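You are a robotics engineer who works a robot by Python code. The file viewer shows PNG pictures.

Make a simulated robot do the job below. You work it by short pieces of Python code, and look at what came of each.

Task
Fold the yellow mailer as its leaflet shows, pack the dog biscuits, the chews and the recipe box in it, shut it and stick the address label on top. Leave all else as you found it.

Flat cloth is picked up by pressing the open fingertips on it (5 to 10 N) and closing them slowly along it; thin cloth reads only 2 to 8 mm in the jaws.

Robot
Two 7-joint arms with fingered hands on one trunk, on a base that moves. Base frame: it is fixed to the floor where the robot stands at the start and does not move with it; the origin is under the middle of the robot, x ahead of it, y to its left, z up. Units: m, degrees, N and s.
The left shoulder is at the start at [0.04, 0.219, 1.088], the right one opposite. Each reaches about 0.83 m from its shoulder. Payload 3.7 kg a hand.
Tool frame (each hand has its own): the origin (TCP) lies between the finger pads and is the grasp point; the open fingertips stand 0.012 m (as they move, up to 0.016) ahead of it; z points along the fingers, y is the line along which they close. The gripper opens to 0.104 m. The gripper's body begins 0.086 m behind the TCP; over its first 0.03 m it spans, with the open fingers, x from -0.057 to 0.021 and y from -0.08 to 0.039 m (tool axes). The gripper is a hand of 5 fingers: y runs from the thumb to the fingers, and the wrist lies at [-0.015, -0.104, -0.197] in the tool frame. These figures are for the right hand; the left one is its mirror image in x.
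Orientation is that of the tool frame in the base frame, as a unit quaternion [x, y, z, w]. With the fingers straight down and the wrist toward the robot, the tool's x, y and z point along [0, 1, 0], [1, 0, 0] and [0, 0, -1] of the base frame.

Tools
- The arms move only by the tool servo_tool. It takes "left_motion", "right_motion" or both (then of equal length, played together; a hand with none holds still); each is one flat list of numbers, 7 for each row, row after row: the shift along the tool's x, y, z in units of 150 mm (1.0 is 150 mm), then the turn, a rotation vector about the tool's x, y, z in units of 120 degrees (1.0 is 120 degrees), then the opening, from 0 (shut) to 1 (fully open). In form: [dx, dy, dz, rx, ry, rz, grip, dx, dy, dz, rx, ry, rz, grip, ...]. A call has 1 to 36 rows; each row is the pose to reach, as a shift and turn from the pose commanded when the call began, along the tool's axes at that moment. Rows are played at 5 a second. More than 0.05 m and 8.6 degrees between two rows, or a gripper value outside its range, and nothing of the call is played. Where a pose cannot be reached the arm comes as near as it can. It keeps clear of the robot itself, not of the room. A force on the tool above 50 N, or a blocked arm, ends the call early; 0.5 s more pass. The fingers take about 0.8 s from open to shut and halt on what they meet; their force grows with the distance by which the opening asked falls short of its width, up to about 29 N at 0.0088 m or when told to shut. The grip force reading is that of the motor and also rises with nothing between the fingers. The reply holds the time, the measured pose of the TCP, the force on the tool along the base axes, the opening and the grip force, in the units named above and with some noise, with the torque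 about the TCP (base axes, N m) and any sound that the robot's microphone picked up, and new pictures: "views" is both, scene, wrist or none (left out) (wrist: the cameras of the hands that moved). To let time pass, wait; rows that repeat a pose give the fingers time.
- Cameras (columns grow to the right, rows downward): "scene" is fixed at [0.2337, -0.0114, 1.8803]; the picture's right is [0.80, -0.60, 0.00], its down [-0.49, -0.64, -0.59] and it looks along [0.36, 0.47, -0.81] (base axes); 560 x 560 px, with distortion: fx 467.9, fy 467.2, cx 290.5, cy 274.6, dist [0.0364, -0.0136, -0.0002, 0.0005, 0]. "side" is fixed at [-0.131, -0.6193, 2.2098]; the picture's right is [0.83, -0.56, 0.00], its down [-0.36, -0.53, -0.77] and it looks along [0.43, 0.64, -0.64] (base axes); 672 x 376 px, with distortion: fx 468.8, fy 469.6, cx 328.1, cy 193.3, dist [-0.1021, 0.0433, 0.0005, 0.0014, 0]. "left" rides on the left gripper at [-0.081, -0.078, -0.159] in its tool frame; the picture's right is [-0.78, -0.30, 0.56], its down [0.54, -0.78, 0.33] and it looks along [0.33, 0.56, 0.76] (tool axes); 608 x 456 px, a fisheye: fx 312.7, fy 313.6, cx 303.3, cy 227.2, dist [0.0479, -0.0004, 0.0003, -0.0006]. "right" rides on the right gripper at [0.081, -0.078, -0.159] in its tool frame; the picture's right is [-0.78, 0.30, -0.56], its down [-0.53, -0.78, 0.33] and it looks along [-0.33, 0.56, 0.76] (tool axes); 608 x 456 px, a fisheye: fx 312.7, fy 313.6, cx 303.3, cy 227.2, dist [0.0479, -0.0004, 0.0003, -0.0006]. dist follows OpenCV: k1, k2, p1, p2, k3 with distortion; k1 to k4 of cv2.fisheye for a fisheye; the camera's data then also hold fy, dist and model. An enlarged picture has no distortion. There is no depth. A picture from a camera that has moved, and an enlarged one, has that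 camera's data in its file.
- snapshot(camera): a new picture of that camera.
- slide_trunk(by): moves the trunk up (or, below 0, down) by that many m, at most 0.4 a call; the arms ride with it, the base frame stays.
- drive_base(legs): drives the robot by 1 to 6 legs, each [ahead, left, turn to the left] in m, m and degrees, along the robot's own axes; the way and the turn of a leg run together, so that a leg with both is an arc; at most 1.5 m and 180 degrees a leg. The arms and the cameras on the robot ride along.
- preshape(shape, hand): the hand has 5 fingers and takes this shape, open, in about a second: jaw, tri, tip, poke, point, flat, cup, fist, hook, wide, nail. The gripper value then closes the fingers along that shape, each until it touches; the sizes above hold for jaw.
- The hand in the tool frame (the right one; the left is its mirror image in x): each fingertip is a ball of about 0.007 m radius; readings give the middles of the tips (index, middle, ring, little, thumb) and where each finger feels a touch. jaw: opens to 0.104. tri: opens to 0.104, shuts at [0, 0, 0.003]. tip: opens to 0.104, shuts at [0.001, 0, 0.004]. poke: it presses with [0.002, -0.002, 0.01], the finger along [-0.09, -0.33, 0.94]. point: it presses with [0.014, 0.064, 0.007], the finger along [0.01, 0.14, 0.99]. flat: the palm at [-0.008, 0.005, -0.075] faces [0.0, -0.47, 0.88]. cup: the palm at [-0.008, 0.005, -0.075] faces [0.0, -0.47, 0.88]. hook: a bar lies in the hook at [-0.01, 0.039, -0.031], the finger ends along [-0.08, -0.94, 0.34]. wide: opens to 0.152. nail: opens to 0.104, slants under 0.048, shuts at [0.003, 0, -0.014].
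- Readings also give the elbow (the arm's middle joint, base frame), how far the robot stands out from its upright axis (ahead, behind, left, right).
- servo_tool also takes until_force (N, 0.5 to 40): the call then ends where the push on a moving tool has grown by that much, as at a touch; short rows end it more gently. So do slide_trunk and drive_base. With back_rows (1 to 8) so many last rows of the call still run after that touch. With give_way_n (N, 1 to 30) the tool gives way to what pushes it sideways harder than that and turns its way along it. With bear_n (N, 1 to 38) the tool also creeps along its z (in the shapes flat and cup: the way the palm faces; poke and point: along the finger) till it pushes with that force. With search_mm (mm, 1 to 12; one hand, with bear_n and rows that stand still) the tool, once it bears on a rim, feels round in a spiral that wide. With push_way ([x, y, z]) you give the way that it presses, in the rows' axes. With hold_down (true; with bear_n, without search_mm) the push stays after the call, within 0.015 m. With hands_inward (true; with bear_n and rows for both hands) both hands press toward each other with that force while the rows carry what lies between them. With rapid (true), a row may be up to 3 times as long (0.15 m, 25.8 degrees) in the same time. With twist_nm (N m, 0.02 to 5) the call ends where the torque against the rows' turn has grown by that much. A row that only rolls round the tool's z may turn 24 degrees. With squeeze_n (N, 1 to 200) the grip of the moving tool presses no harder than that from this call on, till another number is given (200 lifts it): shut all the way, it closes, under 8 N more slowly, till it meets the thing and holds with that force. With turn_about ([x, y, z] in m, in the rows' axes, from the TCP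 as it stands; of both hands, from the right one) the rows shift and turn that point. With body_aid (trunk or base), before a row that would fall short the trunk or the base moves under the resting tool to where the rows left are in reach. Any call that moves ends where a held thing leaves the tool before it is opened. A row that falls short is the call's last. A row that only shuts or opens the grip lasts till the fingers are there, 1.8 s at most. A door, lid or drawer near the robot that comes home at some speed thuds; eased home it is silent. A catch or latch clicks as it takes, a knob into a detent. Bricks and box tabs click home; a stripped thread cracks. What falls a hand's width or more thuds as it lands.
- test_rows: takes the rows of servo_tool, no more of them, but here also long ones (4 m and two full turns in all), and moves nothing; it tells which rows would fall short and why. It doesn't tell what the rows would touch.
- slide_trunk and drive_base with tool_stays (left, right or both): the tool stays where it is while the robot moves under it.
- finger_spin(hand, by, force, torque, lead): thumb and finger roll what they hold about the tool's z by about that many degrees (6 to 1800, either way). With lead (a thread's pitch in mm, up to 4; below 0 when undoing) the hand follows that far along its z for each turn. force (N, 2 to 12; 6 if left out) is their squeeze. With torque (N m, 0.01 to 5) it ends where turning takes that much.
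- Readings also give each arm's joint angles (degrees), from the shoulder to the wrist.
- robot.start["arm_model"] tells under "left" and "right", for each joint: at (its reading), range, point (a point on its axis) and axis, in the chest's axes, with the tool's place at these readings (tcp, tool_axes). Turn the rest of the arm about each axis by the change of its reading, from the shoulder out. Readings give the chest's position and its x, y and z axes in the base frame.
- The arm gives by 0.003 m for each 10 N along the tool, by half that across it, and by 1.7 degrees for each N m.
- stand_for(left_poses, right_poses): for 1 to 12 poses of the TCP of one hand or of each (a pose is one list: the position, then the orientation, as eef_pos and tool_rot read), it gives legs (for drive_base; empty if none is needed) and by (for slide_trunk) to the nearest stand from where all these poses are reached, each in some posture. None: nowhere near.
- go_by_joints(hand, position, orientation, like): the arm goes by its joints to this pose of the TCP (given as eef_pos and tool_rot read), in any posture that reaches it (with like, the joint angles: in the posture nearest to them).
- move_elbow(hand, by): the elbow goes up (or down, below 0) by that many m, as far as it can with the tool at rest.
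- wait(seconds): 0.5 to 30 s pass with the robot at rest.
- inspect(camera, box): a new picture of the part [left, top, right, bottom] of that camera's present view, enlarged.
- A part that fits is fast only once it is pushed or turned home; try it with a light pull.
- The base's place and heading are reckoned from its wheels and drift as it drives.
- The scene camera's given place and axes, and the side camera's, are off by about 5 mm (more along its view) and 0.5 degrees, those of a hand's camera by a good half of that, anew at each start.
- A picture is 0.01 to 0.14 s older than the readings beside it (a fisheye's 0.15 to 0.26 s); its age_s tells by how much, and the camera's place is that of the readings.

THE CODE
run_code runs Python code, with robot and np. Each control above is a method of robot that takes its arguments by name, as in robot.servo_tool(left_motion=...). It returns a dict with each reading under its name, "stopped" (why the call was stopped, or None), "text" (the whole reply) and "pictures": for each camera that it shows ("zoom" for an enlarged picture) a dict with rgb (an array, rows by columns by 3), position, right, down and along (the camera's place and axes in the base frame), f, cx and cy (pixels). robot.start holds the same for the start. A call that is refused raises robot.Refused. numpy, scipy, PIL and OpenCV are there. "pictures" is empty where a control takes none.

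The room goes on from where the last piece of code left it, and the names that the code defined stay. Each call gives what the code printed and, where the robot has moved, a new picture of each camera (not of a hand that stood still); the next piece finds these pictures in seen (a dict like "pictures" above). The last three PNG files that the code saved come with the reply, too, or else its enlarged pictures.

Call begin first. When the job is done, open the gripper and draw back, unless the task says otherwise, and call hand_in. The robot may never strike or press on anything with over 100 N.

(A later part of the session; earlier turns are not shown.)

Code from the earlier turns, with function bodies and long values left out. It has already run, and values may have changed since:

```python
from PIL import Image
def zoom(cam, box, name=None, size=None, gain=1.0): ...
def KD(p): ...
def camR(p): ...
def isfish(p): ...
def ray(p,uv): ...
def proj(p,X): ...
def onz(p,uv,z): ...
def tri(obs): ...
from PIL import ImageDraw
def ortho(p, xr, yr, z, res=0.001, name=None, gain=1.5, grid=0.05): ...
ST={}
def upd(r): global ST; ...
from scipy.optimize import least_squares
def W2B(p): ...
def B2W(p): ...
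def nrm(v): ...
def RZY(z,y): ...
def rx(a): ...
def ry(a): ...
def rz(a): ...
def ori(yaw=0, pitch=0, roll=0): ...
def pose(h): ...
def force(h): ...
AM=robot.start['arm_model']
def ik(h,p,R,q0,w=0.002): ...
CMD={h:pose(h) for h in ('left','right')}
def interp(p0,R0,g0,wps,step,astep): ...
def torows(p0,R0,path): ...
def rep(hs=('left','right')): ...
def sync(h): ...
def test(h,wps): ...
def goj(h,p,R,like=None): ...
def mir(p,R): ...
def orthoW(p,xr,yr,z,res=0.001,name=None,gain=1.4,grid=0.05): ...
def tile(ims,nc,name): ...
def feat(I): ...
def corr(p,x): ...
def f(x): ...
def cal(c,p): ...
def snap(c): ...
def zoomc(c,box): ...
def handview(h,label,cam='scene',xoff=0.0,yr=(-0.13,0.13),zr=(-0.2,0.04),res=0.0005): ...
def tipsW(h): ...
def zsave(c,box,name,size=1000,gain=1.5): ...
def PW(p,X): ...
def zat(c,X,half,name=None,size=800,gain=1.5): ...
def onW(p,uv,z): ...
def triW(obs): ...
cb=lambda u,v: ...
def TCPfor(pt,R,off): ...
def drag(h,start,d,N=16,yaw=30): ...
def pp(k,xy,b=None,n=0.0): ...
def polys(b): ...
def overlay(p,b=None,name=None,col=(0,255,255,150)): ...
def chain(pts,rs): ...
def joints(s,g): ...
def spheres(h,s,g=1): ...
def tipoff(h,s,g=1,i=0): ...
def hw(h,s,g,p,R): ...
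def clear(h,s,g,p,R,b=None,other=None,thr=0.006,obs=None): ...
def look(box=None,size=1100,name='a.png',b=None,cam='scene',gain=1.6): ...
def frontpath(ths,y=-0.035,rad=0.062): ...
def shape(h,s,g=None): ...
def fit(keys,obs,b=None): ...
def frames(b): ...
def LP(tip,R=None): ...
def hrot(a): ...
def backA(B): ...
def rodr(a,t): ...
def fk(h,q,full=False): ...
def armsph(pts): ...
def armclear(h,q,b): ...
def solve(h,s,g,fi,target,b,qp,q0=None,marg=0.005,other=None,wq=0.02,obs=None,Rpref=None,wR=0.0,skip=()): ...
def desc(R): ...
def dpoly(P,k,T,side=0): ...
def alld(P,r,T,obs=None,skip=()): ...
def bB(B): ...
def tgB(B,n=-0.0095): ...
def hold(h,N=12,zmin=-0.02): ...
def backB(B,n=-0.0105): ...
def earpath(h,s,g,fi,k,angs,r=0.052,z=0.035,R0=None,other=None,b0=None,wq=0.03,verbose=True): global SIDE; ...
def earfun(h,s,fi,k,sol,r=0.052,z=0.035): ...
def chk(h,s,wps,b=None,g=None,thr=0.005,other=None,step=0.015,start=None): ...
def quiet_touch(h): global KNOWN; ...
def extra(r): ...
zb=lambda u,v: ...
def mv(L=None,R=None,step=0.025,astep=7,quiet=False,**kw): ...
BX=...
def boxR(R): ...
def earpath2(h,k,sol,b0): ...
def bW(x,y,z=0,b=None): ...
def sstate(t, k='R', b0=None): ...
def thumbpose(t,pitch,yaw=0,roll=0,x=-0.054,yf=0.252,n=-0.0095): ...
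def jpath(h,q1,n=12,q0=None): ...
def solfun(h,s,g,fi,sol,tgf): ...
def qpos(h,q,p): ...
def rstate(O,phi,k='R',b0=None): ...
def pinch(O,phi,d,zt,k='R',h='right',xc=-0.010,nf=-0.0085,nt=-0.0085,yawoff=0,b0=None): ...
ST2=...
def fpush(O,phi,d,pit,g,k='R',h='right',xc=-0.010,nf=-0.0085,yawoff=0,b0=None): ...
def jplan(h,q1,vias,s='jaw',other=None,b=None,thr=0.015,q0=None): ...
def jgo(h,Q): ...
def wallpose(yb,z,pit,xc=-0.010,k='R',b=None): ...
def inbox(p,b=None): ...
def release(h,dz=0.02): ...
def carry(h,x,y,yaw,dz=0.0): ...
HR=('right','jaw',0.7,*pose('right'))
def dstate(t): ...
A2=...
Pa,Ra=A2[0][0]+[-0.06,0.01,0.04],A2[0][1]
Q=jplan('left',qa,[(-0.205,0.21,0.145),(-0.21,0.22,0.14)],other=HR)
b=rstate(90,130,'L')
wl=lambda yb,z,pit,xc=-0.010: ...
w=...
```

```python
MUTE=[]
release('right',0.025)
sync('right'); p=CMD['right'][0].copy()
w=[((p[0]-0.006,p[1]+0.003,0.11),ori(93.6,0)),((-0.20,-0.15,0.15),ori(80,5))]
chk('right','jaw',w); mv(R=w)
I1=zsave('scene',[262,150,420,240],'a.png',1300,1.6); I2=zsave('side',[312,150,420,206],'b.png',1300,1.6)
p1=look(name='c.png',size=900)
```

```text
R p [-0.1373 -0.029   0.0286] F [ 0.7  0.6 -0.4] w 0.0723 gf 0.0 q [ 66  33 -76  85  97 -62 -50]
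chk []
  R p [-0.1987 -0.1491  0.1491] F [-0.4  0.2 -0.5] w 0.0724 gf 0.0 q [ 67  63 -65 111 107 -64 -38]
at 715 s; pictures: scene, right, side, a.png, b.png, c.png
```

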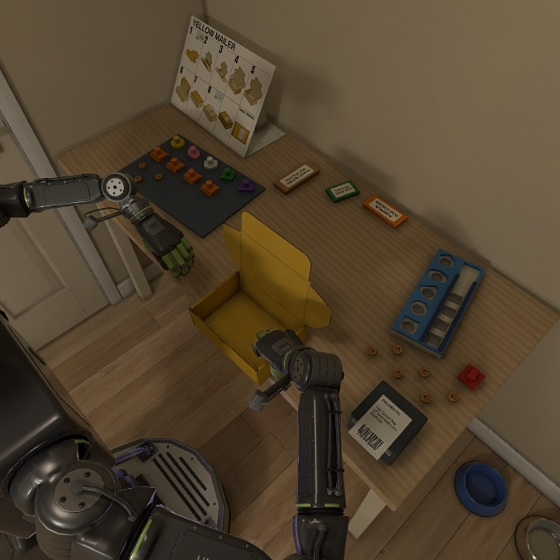

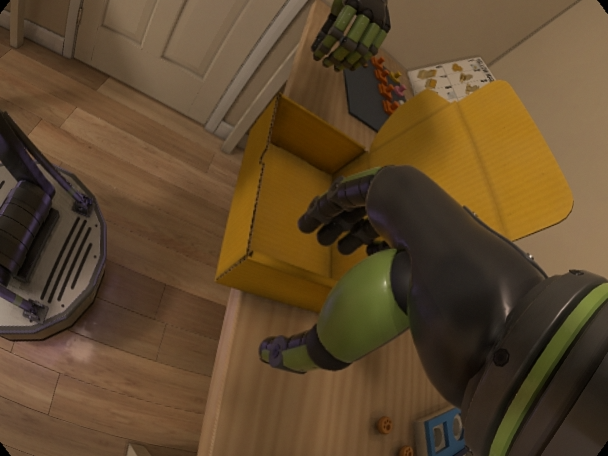

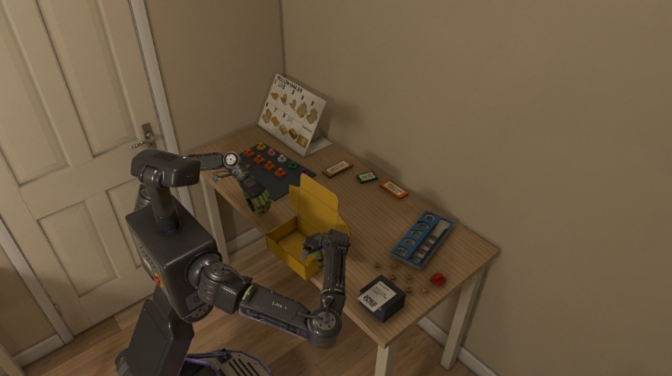

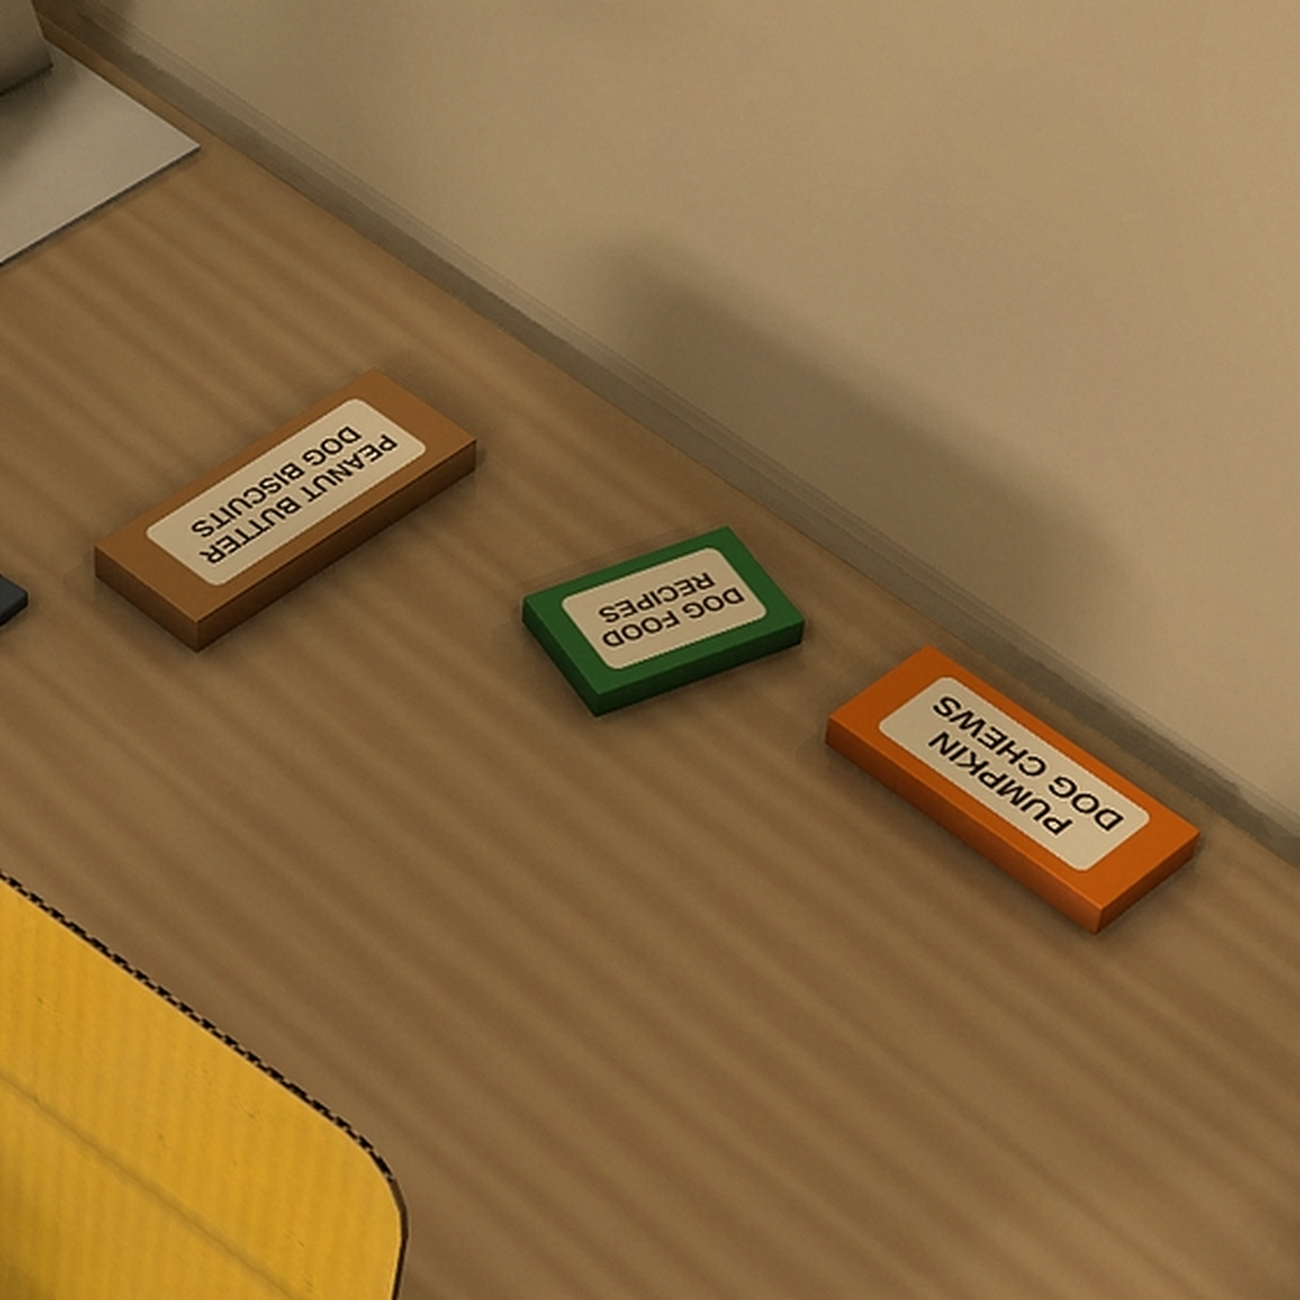

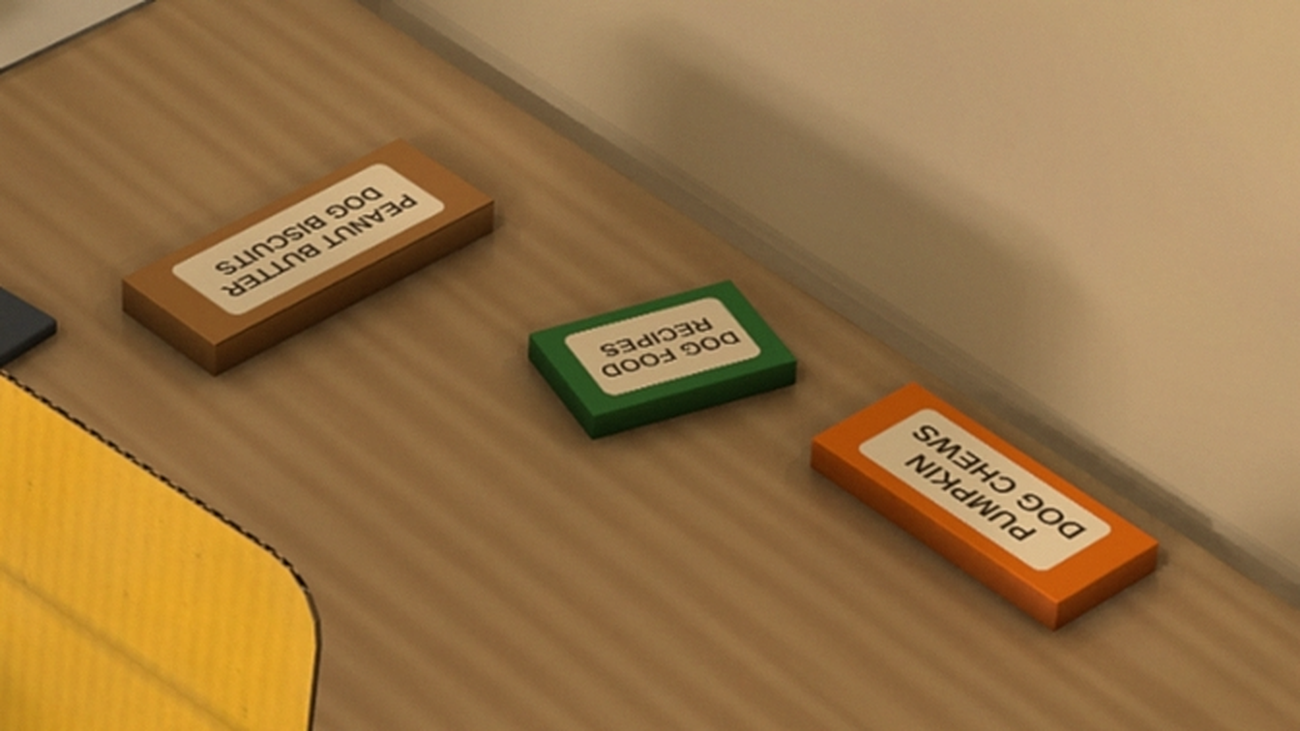

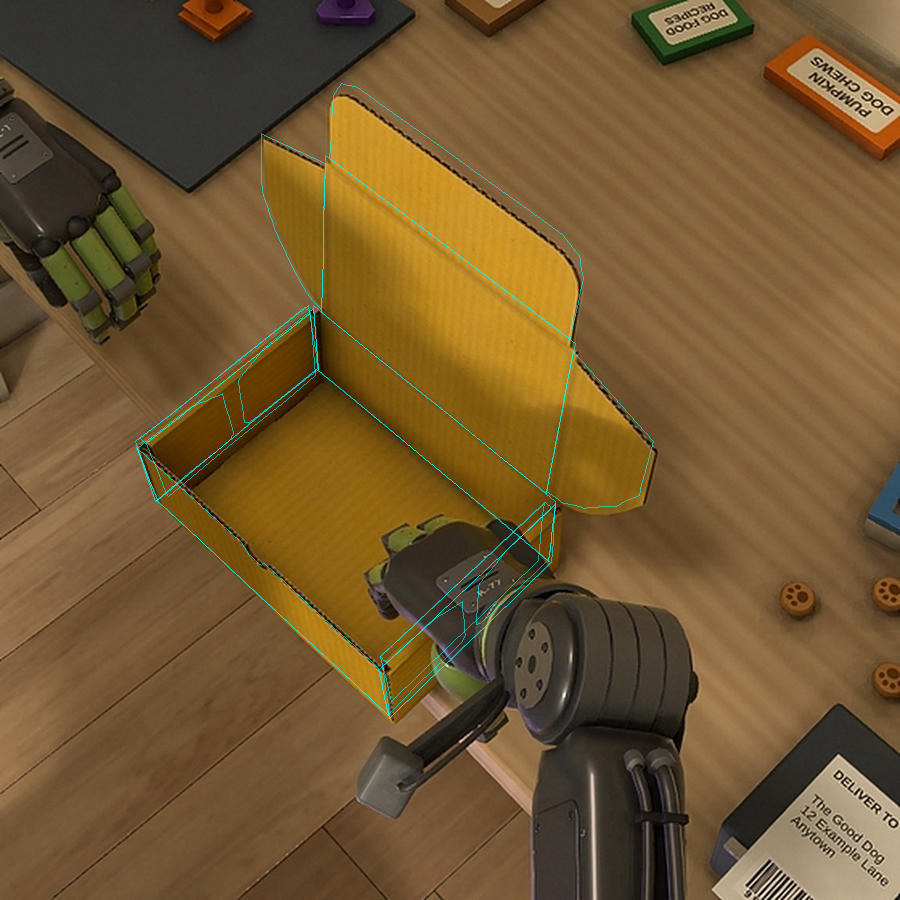

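```python
def boxfit(p,top,bot,x0):
    # top: 4 pixels in order; bot: {idx:pixel}
    def corners(x):
        cx,cy,yaw,L,Wd,H=x; R=rz(yaw); 
        return np.array([R@np.array([a*L/2,b*Wd/2,0])+[cx,cy,0] for a,b in ((-1,1),(1,1),(1,-1),(-1,-1))]),H
    def f(x):
        C,H=corners(x); o=[(PW(p,C+[0,0,H])-np.array(top)).ravel()]
        for i,u in bot.items(): o.append(PW(p,C[i:i+1])[0]-u)
        return np.concatenate(o)
    s=least_squares(f,x0,x_scale=[.01,.01,1,.01,.01,.01]); print(s.x.round(4),np.abs(s.fun).max().round(1)); return s.x
IT={}
IT['bis']=boxfit(I1,[(95,548),(375,367),(476,440),(198,625)],{0:(96,575),2:(475,467),3:(198,652)},[0.34,0.33,0,0.15,0.055,0.02])
IT['rec']=boxfit(I1,[(523,597),(727,527),(805,619),(597,693)],{0:(523,620),2:(803,642),3:(597,716)},[0.40,0.19,-15,0.09,0.06,0.02])
IT['chw']=boxfit(I1,[(929,645),(1200,832),(1100,908),(827,718)],{1:(1196,856),2:(1097,934),3:(826,743)},[0.43,0.05,-90,0.13,0.055,0.02])
boxfit(I2,[(122,281),(402,139),(494,201),(216,345)],{0:(123,310),2:(493,231),3:(216,375)},IT['bis'])
boxfit(I2,[(528,334),(730,280),(797,361),(592,415)],{0:(529,357),2:(795,385),3:(592,439)},IT['rec'])
boxfit(I2,[(914,382),(1159,543),(1057,602),(812,440)],{1:(1156,570),2:(1055,631),3:(811,467)},IT['chw'])
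print(onW(I1,[(200,143),(660,450),(1290,858)],0))
zsave('side',[90,130,400,376],'a.png',1200,2.0); print(ST['stands out'])
```

```text
[0.3408 0.3366 0.4221 0.1501 0.0572 0.0141] 1.4
[  0.4029   0.1958 -16.8404   0.0895   0.057    0.0116] 1.6
[  0.4321   0.0495 -90.1078   0.1292   0.0559   0.0127] 2.1
[ 0.3395  0.3193 -0.1866  0.1492  0.0566  0.0149] 1.1
[  0.4006   0.1792 -17.6139   0.0891   0.057    0.0118] 1.1
[  0.4293   0.0336 -90.427    0.1283   0.0555   0.0135] 1.4
[[ 0.4742  0.5307 -0.    ]
 [ 0.4767  0.2656 -0.    ]
 [ 0.4844 -0.0398 -0.    ]]
[0.487, 0.316, 0.569, 0.567]
at 715 s; pictures: a.png
```

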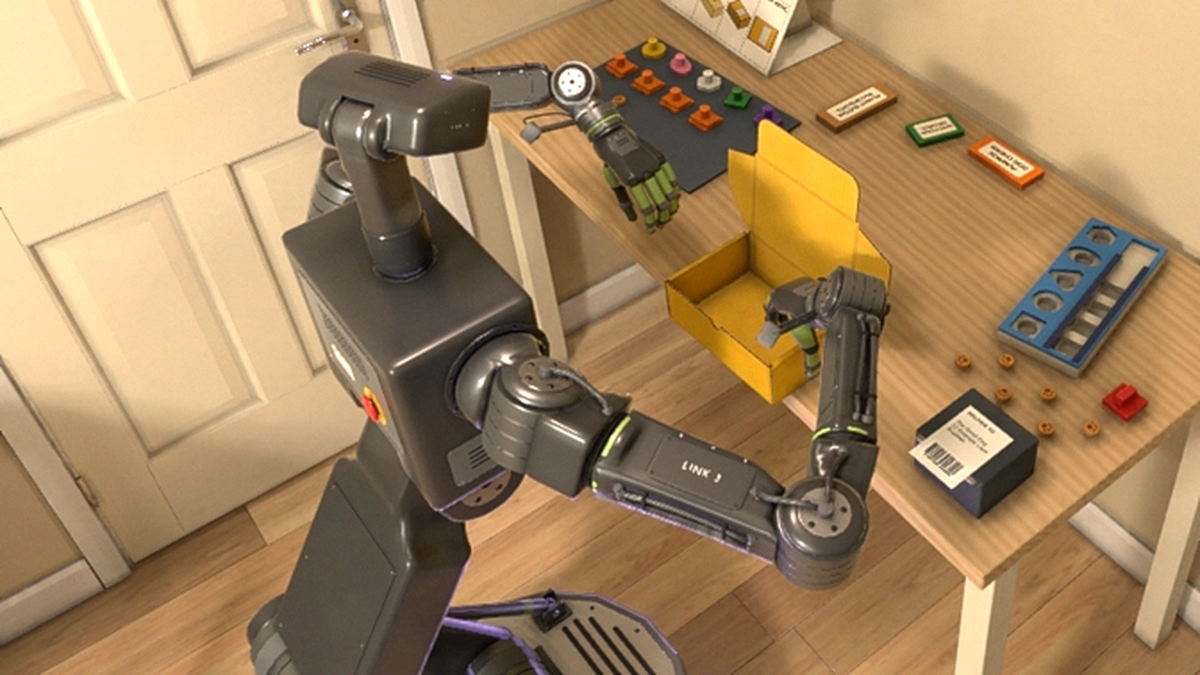

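```python
BX.update(y=0.012,B=88,Lid=-4.5)
q=np.array(ST['right_joint angles'],float); best=None
cam=np.array([-0.33,0.56,0.76]); cp=np.array([0.081,-0.078,-0.159])
def f(x):
    P,R=fk('right',x); c=P+R@cp; d=np.array([-0.5,0.025,0.0])-c; d/=np.linalg.norm(d)
    return np.r_[(R@cam-d)*30,(P-[-0.27,-0.28,0.16])*60,(x-q)*0.02]
rg=np.array(AM['right']['range']); s=least_squares(f,q,bounds=(rg[:,0]+8,rg[:,1]-8)); qv=s.x; P,R=fk('right',qv); print(qv.round(),P,P+R@cp,R@cam,s.fun[:3]/30)
Q=jplan('right',qv,[])
```

```text
[  90.   67.  -96.   91.  140. -107. -132.] [-0.2792 -0.2741  0.1602] [-0.225  -0.4323  0.26  ] [-0.4512  0.7733 -0.4455] [ 0.012   0.0028 -0.0075]
[  90.   67.  -96.   91.  140. -107. -132.] [-0.2792 -0.2741  0.1602]
z 0.13 0.16 arm ('disp', 7, 201)
chk []
at 715 s; pictures: none, as the robot has not moved
```

```python
jgo('right',Q); upd(robot.wait(seconds=0.6))
pv=snap('right'); im=Image.fromarray(np.clip(pv['rgb']*1.8,0,255).astype(np.uint8)).resize((1216,912),Image.LANCZOS); d=ImageDraw.Draw(im)
for x in (-0.62,-0.52,-0.47,-0.42,-0.32):
    for y,col in ((0.025,(0,255,255)),(-0.10,(255,0,255))):
        U=PW(pv,np.array([[x,y,z] for z in np.linspace(-0.2,0.3,11)]))*2; d.line([tuple(u) for u in U],fill=col); d.text(tuple(U[0]),str(x),fill=col)
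for z in (0,-0.11,0.1):
    U=PW(pv,np.array([[x,0.025,z] for x in np.linspace(-0.7,-0.2,11)]))*2; d.line([tuple(u) for u in U],fill=(255,255,0)); d.text(tuple(U[-1]),'z'+str(z),fill=(255,255,0))
im.save('a.png')
```

```text
R p [-0.2801 -0.2746  0.1603] F [0.2 1.  0.2] w 0.0724 gf 0.0 q [  85   67  -89   91  139 -108 -131]
at 719 s; pictures: scene, right, side, a.png
```

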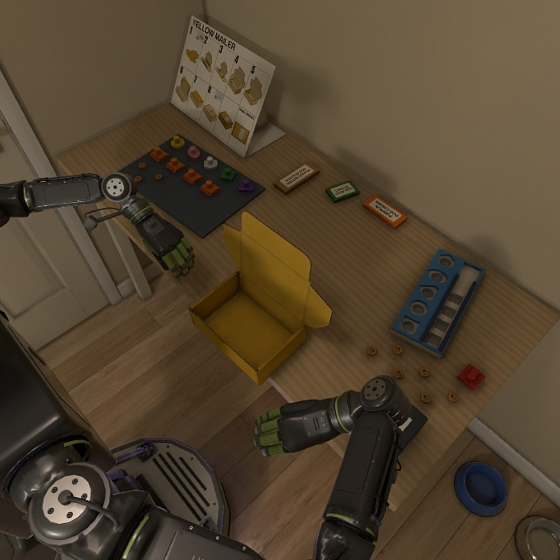

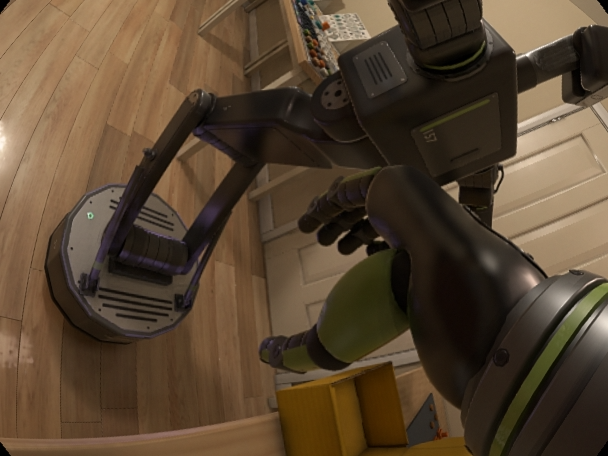

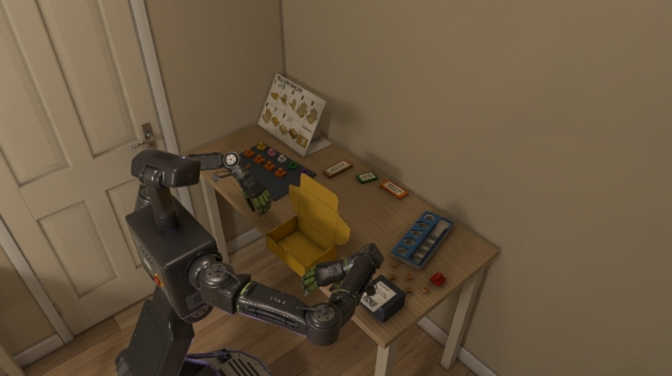

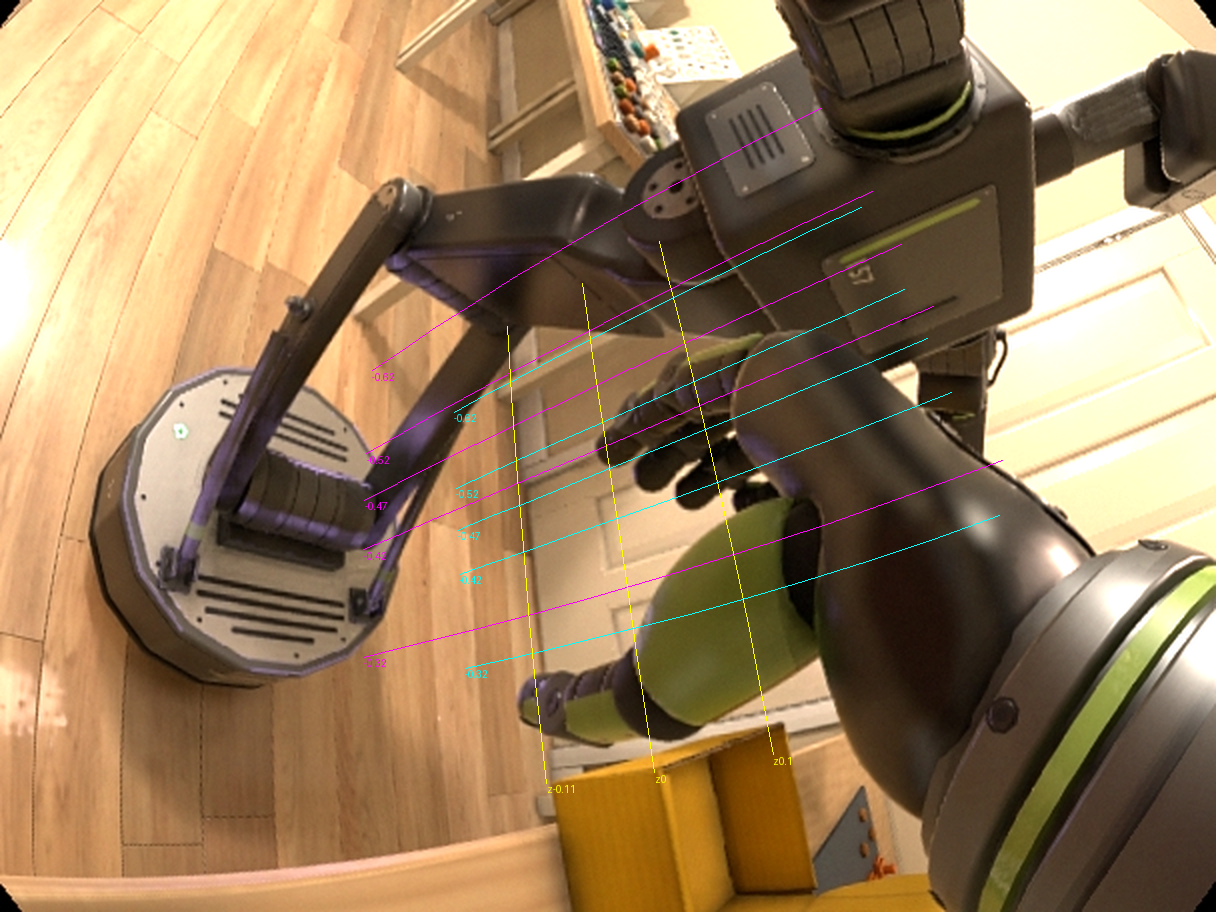

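```python
print(onW(snap('scene'),[(481,488),(545,535)],-0.84))
qh=np.array([67,63,-65,111,107,-64,-38.]); Q=jplan('right',qh,[]); jgo('right',Q)
Pg=bW(-0.078,0.0,0.045); Rg=ori(3.6-4,0)
w=[((-0.22,0.12,0.14),ori(-40,5),0.4),(Pg+[0,0,0.07],Rg),(Pg,Rg)]
HRp=('right','jaw',0.7,*pose('right'))
chk('left','jaw',w,other=HRp); test('left',w)
q=ST['left_joint angles']
for p,R,g in interp(*CMD['left'],0.4,w,0.04,12):
    q,e,_=ik('left',p,R,q); print(q.round(),round(e*1000,1))
```

```text
[[ 0.3344 -0.6734 -0.84  ]
 [ 0.367  -0.9085 -0.84  ]]
[ 67.  63. -65. 111. 107. -64. -38.] [-0.2024 -0.1546  0.1436]
z 0.128 0.149 arm ('disp', 7, 203)
chk []
  R p [-0.2019 -0.1546  0.1435] F [-1.2  0.3 -1.7] w 0.0724 gf 0.1 q [ 70  64 -68 111 108 -63 -39]
chk []
  >> every row is in reach
  >> left fingertips at the last pose, as now bent (base frame): [[0.45, 0.488, 0.893], [0.448, 0.505, 0.892], [0.446, 0.522, 0.896], [0.447, 0.537, 0.908], [0.393, 0.488, 0.893]]
[ 63.  66. -67. 113. 110. -52. -40.] 0.0
[ 65.  65. -68. 122.  90. -48. -12.] 0.0
[ 65.  60. -67. 129.  70. -55.  16.] 0.0
[ 66.  53. -68. 133.  56. -68.  39.] 0.0
[ 66.  43. -70. 133.  47. -80.  54.] 0.0
[ 67.  33. -72. 131.  41. -91.  66.] 0.0
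[  67.   23.  -74.  126.   37. -101.   77.] 0.0
[  67.   14.  -75.  119.   35. -109.   86.] 0.0
[  64.   15.  -79.  118.   30. -106.   87.] 0.0
[  61.   16.  -83.  116.   26. -101.   87.] 0.0
at 721 s; pictures: scene, right, side
```

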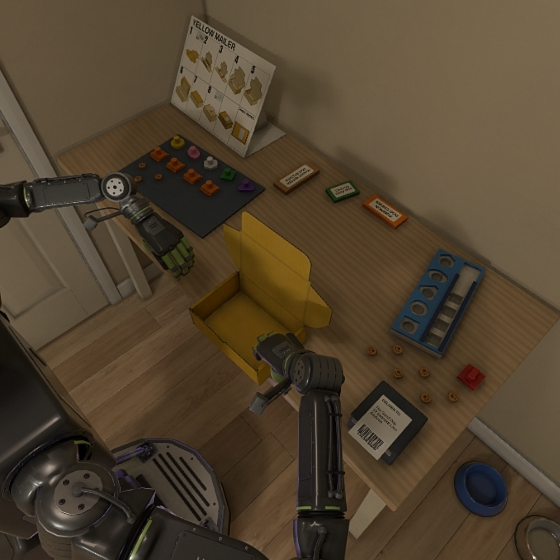

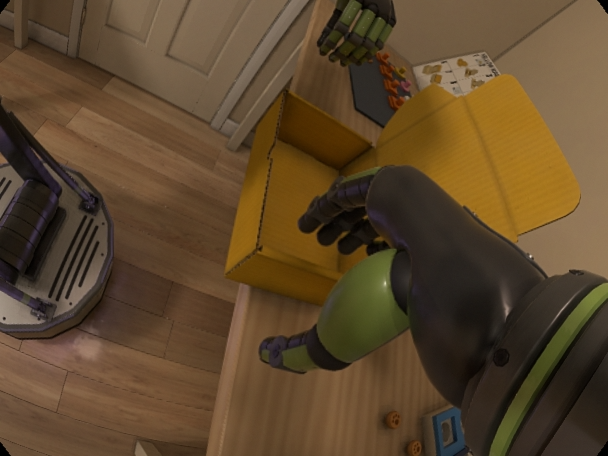

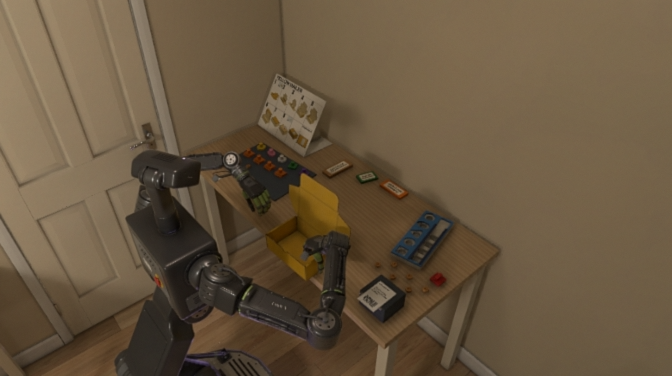

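```python
Rg=ori(3.6-4,14)
mv(L=[((-0.22,0.12,0.14),ori(-40,14),0.4),(Pg+[0,0,0.07],Rg)],R=[((-0.19,-0.21,0.15),None)])
mv(L=[(Pg,Rg)],step=0.012)
mv(L=[(None,None,0.0,1),(None,None,0.0,3)],squeeze_n=14)
P,R=carry('left',-0.082,0.005,0.0,dz=0.0005)
mv(L=[(P,R)],step=0.005,astep=1.5)
mv(L=[(None,None,0.15,3),(None,None,0.4,2)],squeeze_n=200)
sync('left'); P,R=CMD['left']
mv(L=[(P+[0,0,0.07],R),((-0.16,0.2,0.14),ori(-70,10))])
BX.update(x=-0.082,y=0.005,yaw=0)
SB=[160,180,410,430]; p1=look()
```

```text
L p [-0.2122  0.0089  0.1176] F [-0.2  0.4  0.4] w 0.0412 gf 0.1 q [  60   14  -79  126   12 -113   83]
  R p [-0.1907 -0.2106  0.1513] F [ 0.8 -0.8  0.4] w 0.0724 gf 0.1 q [ 69  68 -65 105 114 -68 -49]
  L p [-0.2128  0.0078  0.0459] F [-0.3 -0.7  0.1] w 0.0412 gf 0.1 q [  54   16  -86  121    4 -104   87]
  >> left_touch: [[-0.008, 0.0074, 0.0017], [0.0102, 0.0009, 0.0026], -, -, [-0.0003, 0.0004, 0.004]]
  L p [-0.2129  0.0079  0.0461] F [-0.4  0.2  0. ] w 0.0051 gf 14.0 q [  54   16  -86  121    4 -104   87]
  >> left_touch: [[-0.0073, 0.0077, 0.002], [0.0093, -0.0022, 0.0029], -, -, [0.0004, 0.0, 0.0037]]
  L p [-0.1612  0.0049  0.0475] F [ 0.3 -0.3  0.4] w 0.0024 gf 13.5 q [ 57  18 -84 113   9 -93  82]
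  L p [-0.1613  0.0048  0.0477] F [-0.1 -0.4 -0.3] w 0.0406 gf 0.1 q [ 57  18 -84 113   9 -93  82]
  L p [-0.1604  0.1998  0.1386] F [-0.  -0.1  0.7] w 0.0419 gf 0.1 q [ 70  62 -70 106 106 -53 -36]
at 738 s; pictures: scene, right, left, side, a.png
```

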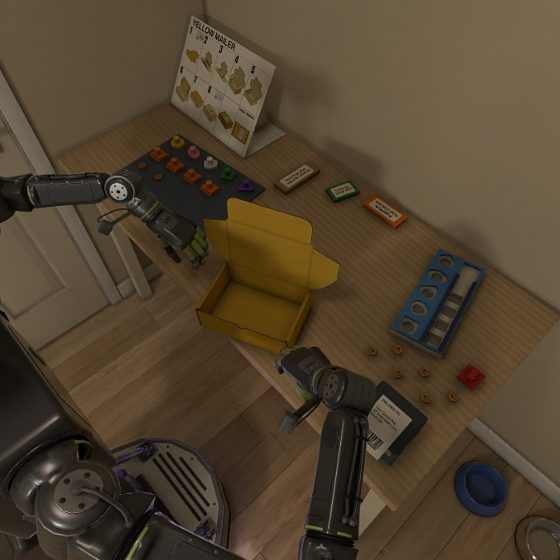

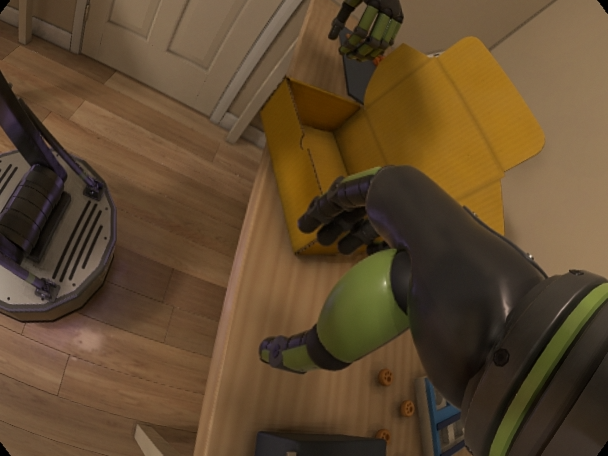

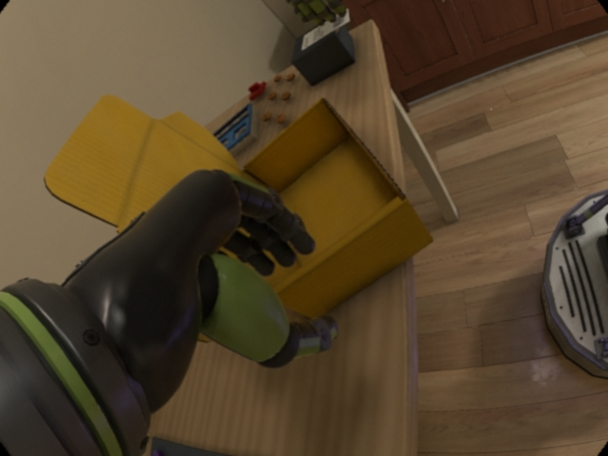

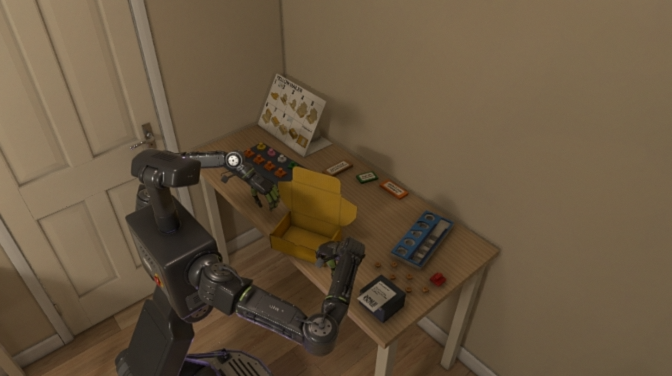

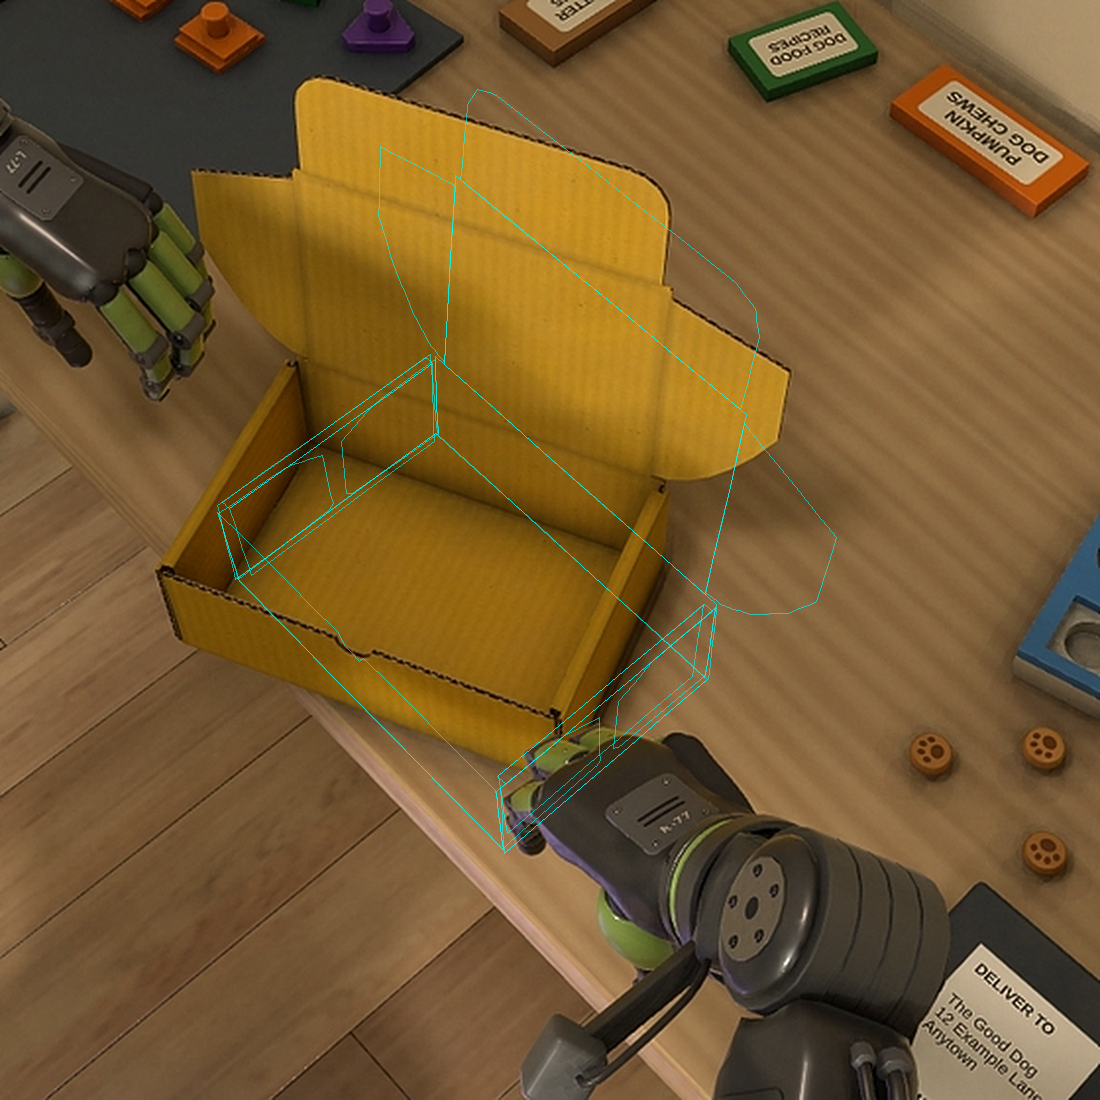

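```python
BX.update(x=-0.09,y=0.045,yaw=27)
BX.update(fit(['x','y','yaw','F','B','Lid','DL','DR'],[(p1,'F',(-0.153,0.1155),(160,571)),(p1,'F',(-0.153,-0.1155),(558,716)),(p1,'F',(-0.077,0.1155),(178,638)),(p1,'DL',(0.274,0.174),(192,171)),(p1,'DR',(0.274,-0.174),(790,372)),(p1,'Lid',(0.304,0.107),(295,169)),(p1,'Lid',(0.304,-0.107),(670,287)),(p1,'B',(0.154,0.1155),(293,360)),(p1,'B',(0.154,-0.1155),(664,484))]))
overlay(p1,BX,'a.png')
def grips(b,z=0.047,yb=0.112):
    L=wallpose(yb,z,0,-0.012,'L',b); R=wallpose(yb,z,0,-0.012,'R',b); return (L[0],rz(-4)@L[1]),(R[0],rz(4)@R[1])
gl,gr=grips(BX)
wl_=[(gl[0]+[-0.005,0,0.075],gl[1],0.4),(gl[0],gl[1])]; wr_=[(gr[0]+[-0.03,-0.02,0.085],gr[1],0.4),(gr[0]+[0,0,0.07],gr[1]),(gr[0],gr[1])]
chk('left','jaw',wl_); chk('right','jaw',wr_); test('left',wl_); test('right',wr_)
```

```text
{'x': -0.0894, 'y': 0.0369, 'yaw': 24.3, 'F': 90.3, 'B': 87.7, 'Lid': -4.5, 'DL': -3.5, 'DR': 1.1} res mm [1.5 2.1 3.4 0.5 1.4 0.9 0.5 0.8 1. ]
chk []
chk []
  >> every row is in reach
  >> left fingertips at the last pose, as now bent (base frame): [[0.48, 0.596, 0.893], [0.495, 0.604, 0.893], [0.51, 0.611, 0.896], [0.524, 0.616, 0.909], [0.46, 0.65, 0.895]]
  >> every row is in reach
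  >> right fingertips at the last pose, as now bent (base frame): [[0.557, 0.463, 0.893], [0.571, 0.473, 0.893], [0.584, 0.483, 0.897], [0.596, 0.493, 0.91], [0.611, 0.395, 0.894]]
at 738 s; pictures: scene, side, a.png
```

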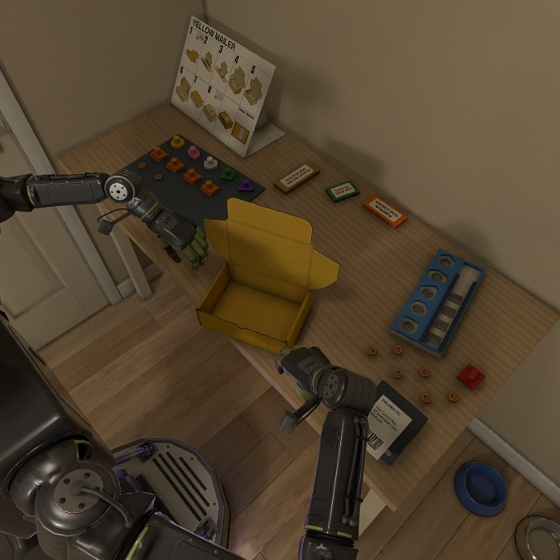

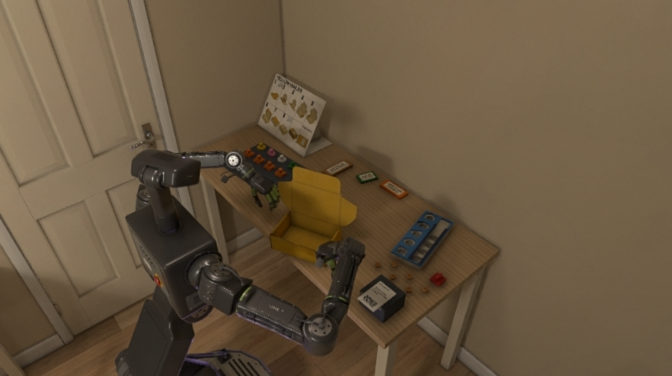

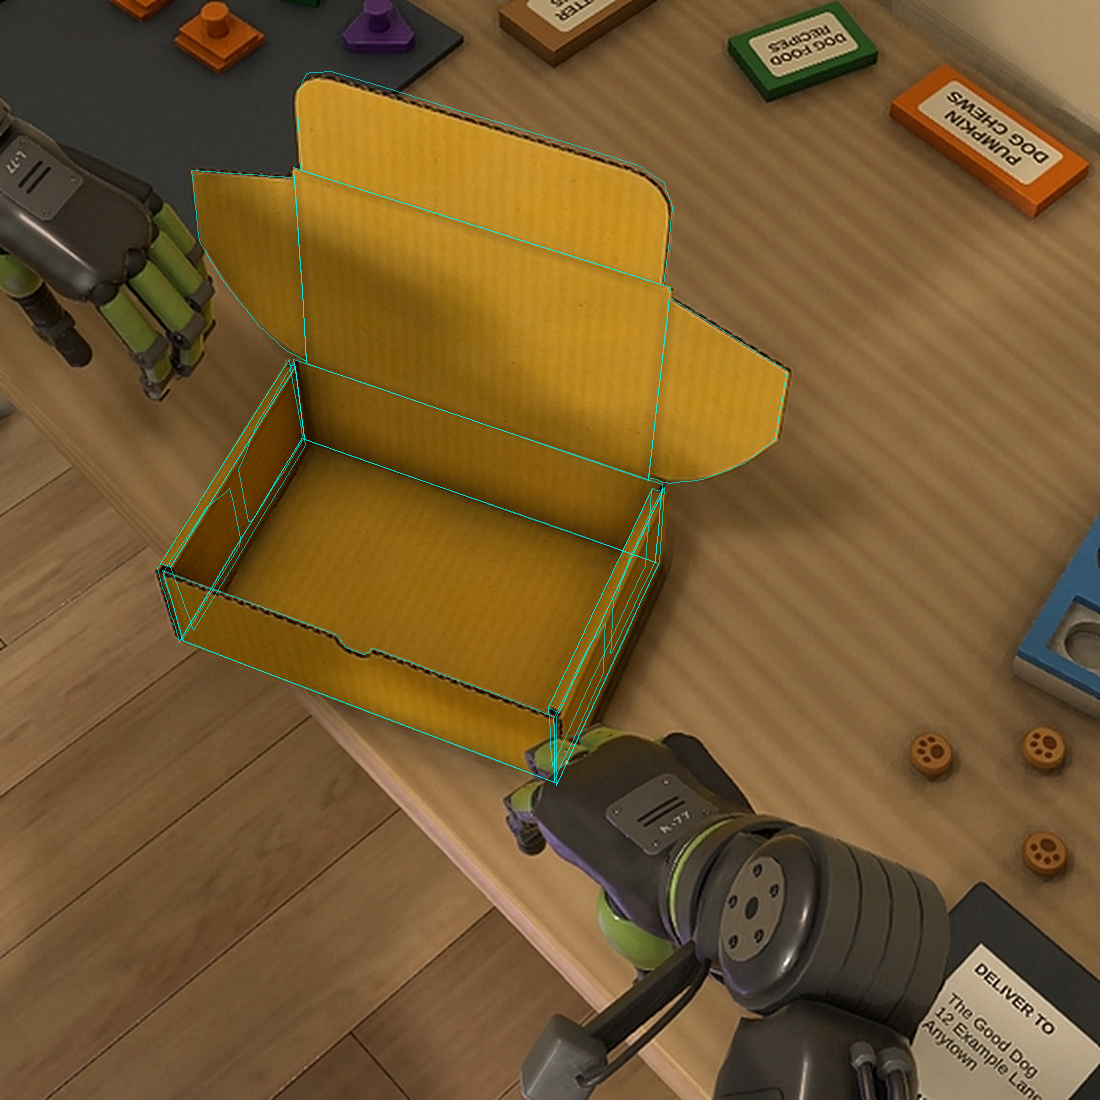

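```python
mv(L=wl_[:1]+[(None,None,None,1)],R=wr_[:2])
mv(L=wl_[1:],R=wr_[2:],step=0.012)
mv(L=[(None,None,0.0,1),(None,None,0.0,3)],R=[(None,None,0.0,1),(None,None,0.0,3)],squeeze_n=9)
def carry2(x,y,yaw,n=24,dz=0.0005):
    sync('left'); sync('right'); b0=dict(BX); L=[];R=[]
    for s in np.linspace(0,1,n+1)[1:]:
        a=[b0[k]+(v-b0[k])*s for k,v in (('x',x),('y',y),('yaw',yaw))]
        L.append((*carry('left',*a,dz=dz),None,1)); R.append((*carry('right',*a,dz=dz),None,1))
    mv(L=L,R=R); BX.update(x=x,y=y,yaw=yaw)
carry2(-0.075,-0.055,0)
mv(L=[(None,None,0.15,3),(None,None,0.4,2)],R=[(None,None,0.15,3),(None,None,0.4,2)],squeeze_n=200)
sync('left');sync('right')
mv(L=[(CMD['left'][0]+[0,0,0.06],None)],R=[(CMD['right'][0]+[0,0,0.06],None)],step=0.012)
SB=[175,190,425,440]; p1=look()
```

```text
L p [-0.1524  0.1348  0.1211] F [0.1 0.3 0.5] w 0.0419 gf 0.0 q [ 76  48 -78 105  91 -58 -17]
  R p [-0.0525 -0.0695  0.1177] F [-1.1  0.3  0.2] w 0.0412 gf 0.2 q [ 80  15 -70  41 108 -96 -91]
  L p [-0.1476  0.1337  0.0462] F [-0.1  0.5  0.7] w 0.0419 gf 0.1 q [ 69  46 -81 100  87 -51 -22]
  R p [-0.052  -0.0691  0.0454] F [ 0.2 -1.   0. ] w 0.0412 gf 0.0 q [ 74  12 -70  34 105 -91 -99]
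  >> left_touch: [[-0.0064, 0.0011, 0.0035], [0.011, 0.0002, 0.0053], [0.0281, -0.0018, -0.0001], [0.0419, -0.0026, -0.0114], [-0.0003, -0.0091, 0.0031]]
  >> right_touch: [[0.0068, 0.0041, 0.0048], [-0.0115, 0.0016, 0.0046], [-0.0276, 0.0017, 0.0012], [-0.0422, -0.0012, -0.0117], [-0.0002, -0.0074, 0.0027]]
  >> heard: click, click
  L p [-0.1473  0.1335  0.0465] F [ 0.3 -1.1  0.9] w 0.0038 gf 9.4 q [ 69  46 -81 100  87 -51 -22]
  R p [-0.0523 -0.0689  0.045 ] F [ 0.   1.2 -0.3] w 0.0046 gf 8.6 q [ 74  12 -70  34 105 -91 -99]
  >> left_touch: [[-0.0052, 0.0012, 0.0042], [0.011, 0.0, 0.0041], [0.0274, -0.0009, 0.0003], [0.0418, -0.0018, -0.0118], [-0.0001, -0.0088, 0.0028]]
  >> right_touch: [[0.0069, 0.0029, 0.0034], [-0.0108, 0.001, 0.004], [-0.026, 0.0012, 0.0009], [-0.0433, -0.0004, -0.0121], [-0.0001, -0.0062, 0.0027]]
  L p [-0.0879  0.0566  0.0463] F [ 0.5 -2.7  0.2] w 0.0040 gf 8.8 q [ 71  22 -77  67 102 -67 -58]
  R p [-0.0859 -0.1693  0.0453] F [-0.3  3.  -0.4] w 0.0045 gf 9.0 q [ 67  40 -70  69 107 -76 -73]
  L p [-0.0868  0.0577  0.0464] F [-0.3 -0.4  0.1] w 0.0413 gf 0.1 q [ 71  22 -77  67 102 -66 -58]
  R p [-0.0855 -0.167   0.0459] F [ 0.1 -0.5  0. ] w 0.0407 gf 0.1 q [ 67  40 -69  69 107 -76 -73]
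  L p [-0.0862  0.0567  0.1067] F [ 0.1 -0.4  0.9] w 0.0413 gf 0.0 q [ 77  23 -76  70 105 -70 -53]
  R p [-0.0865 -0.1684  0.1074] F [ 0.4 -0.3 -0.5] w 0.0407 gf 0.1 q [ 72  42 -67  72 108 -81 -67]
at 756 s; pictures: scene, right, left, side, a.png
```

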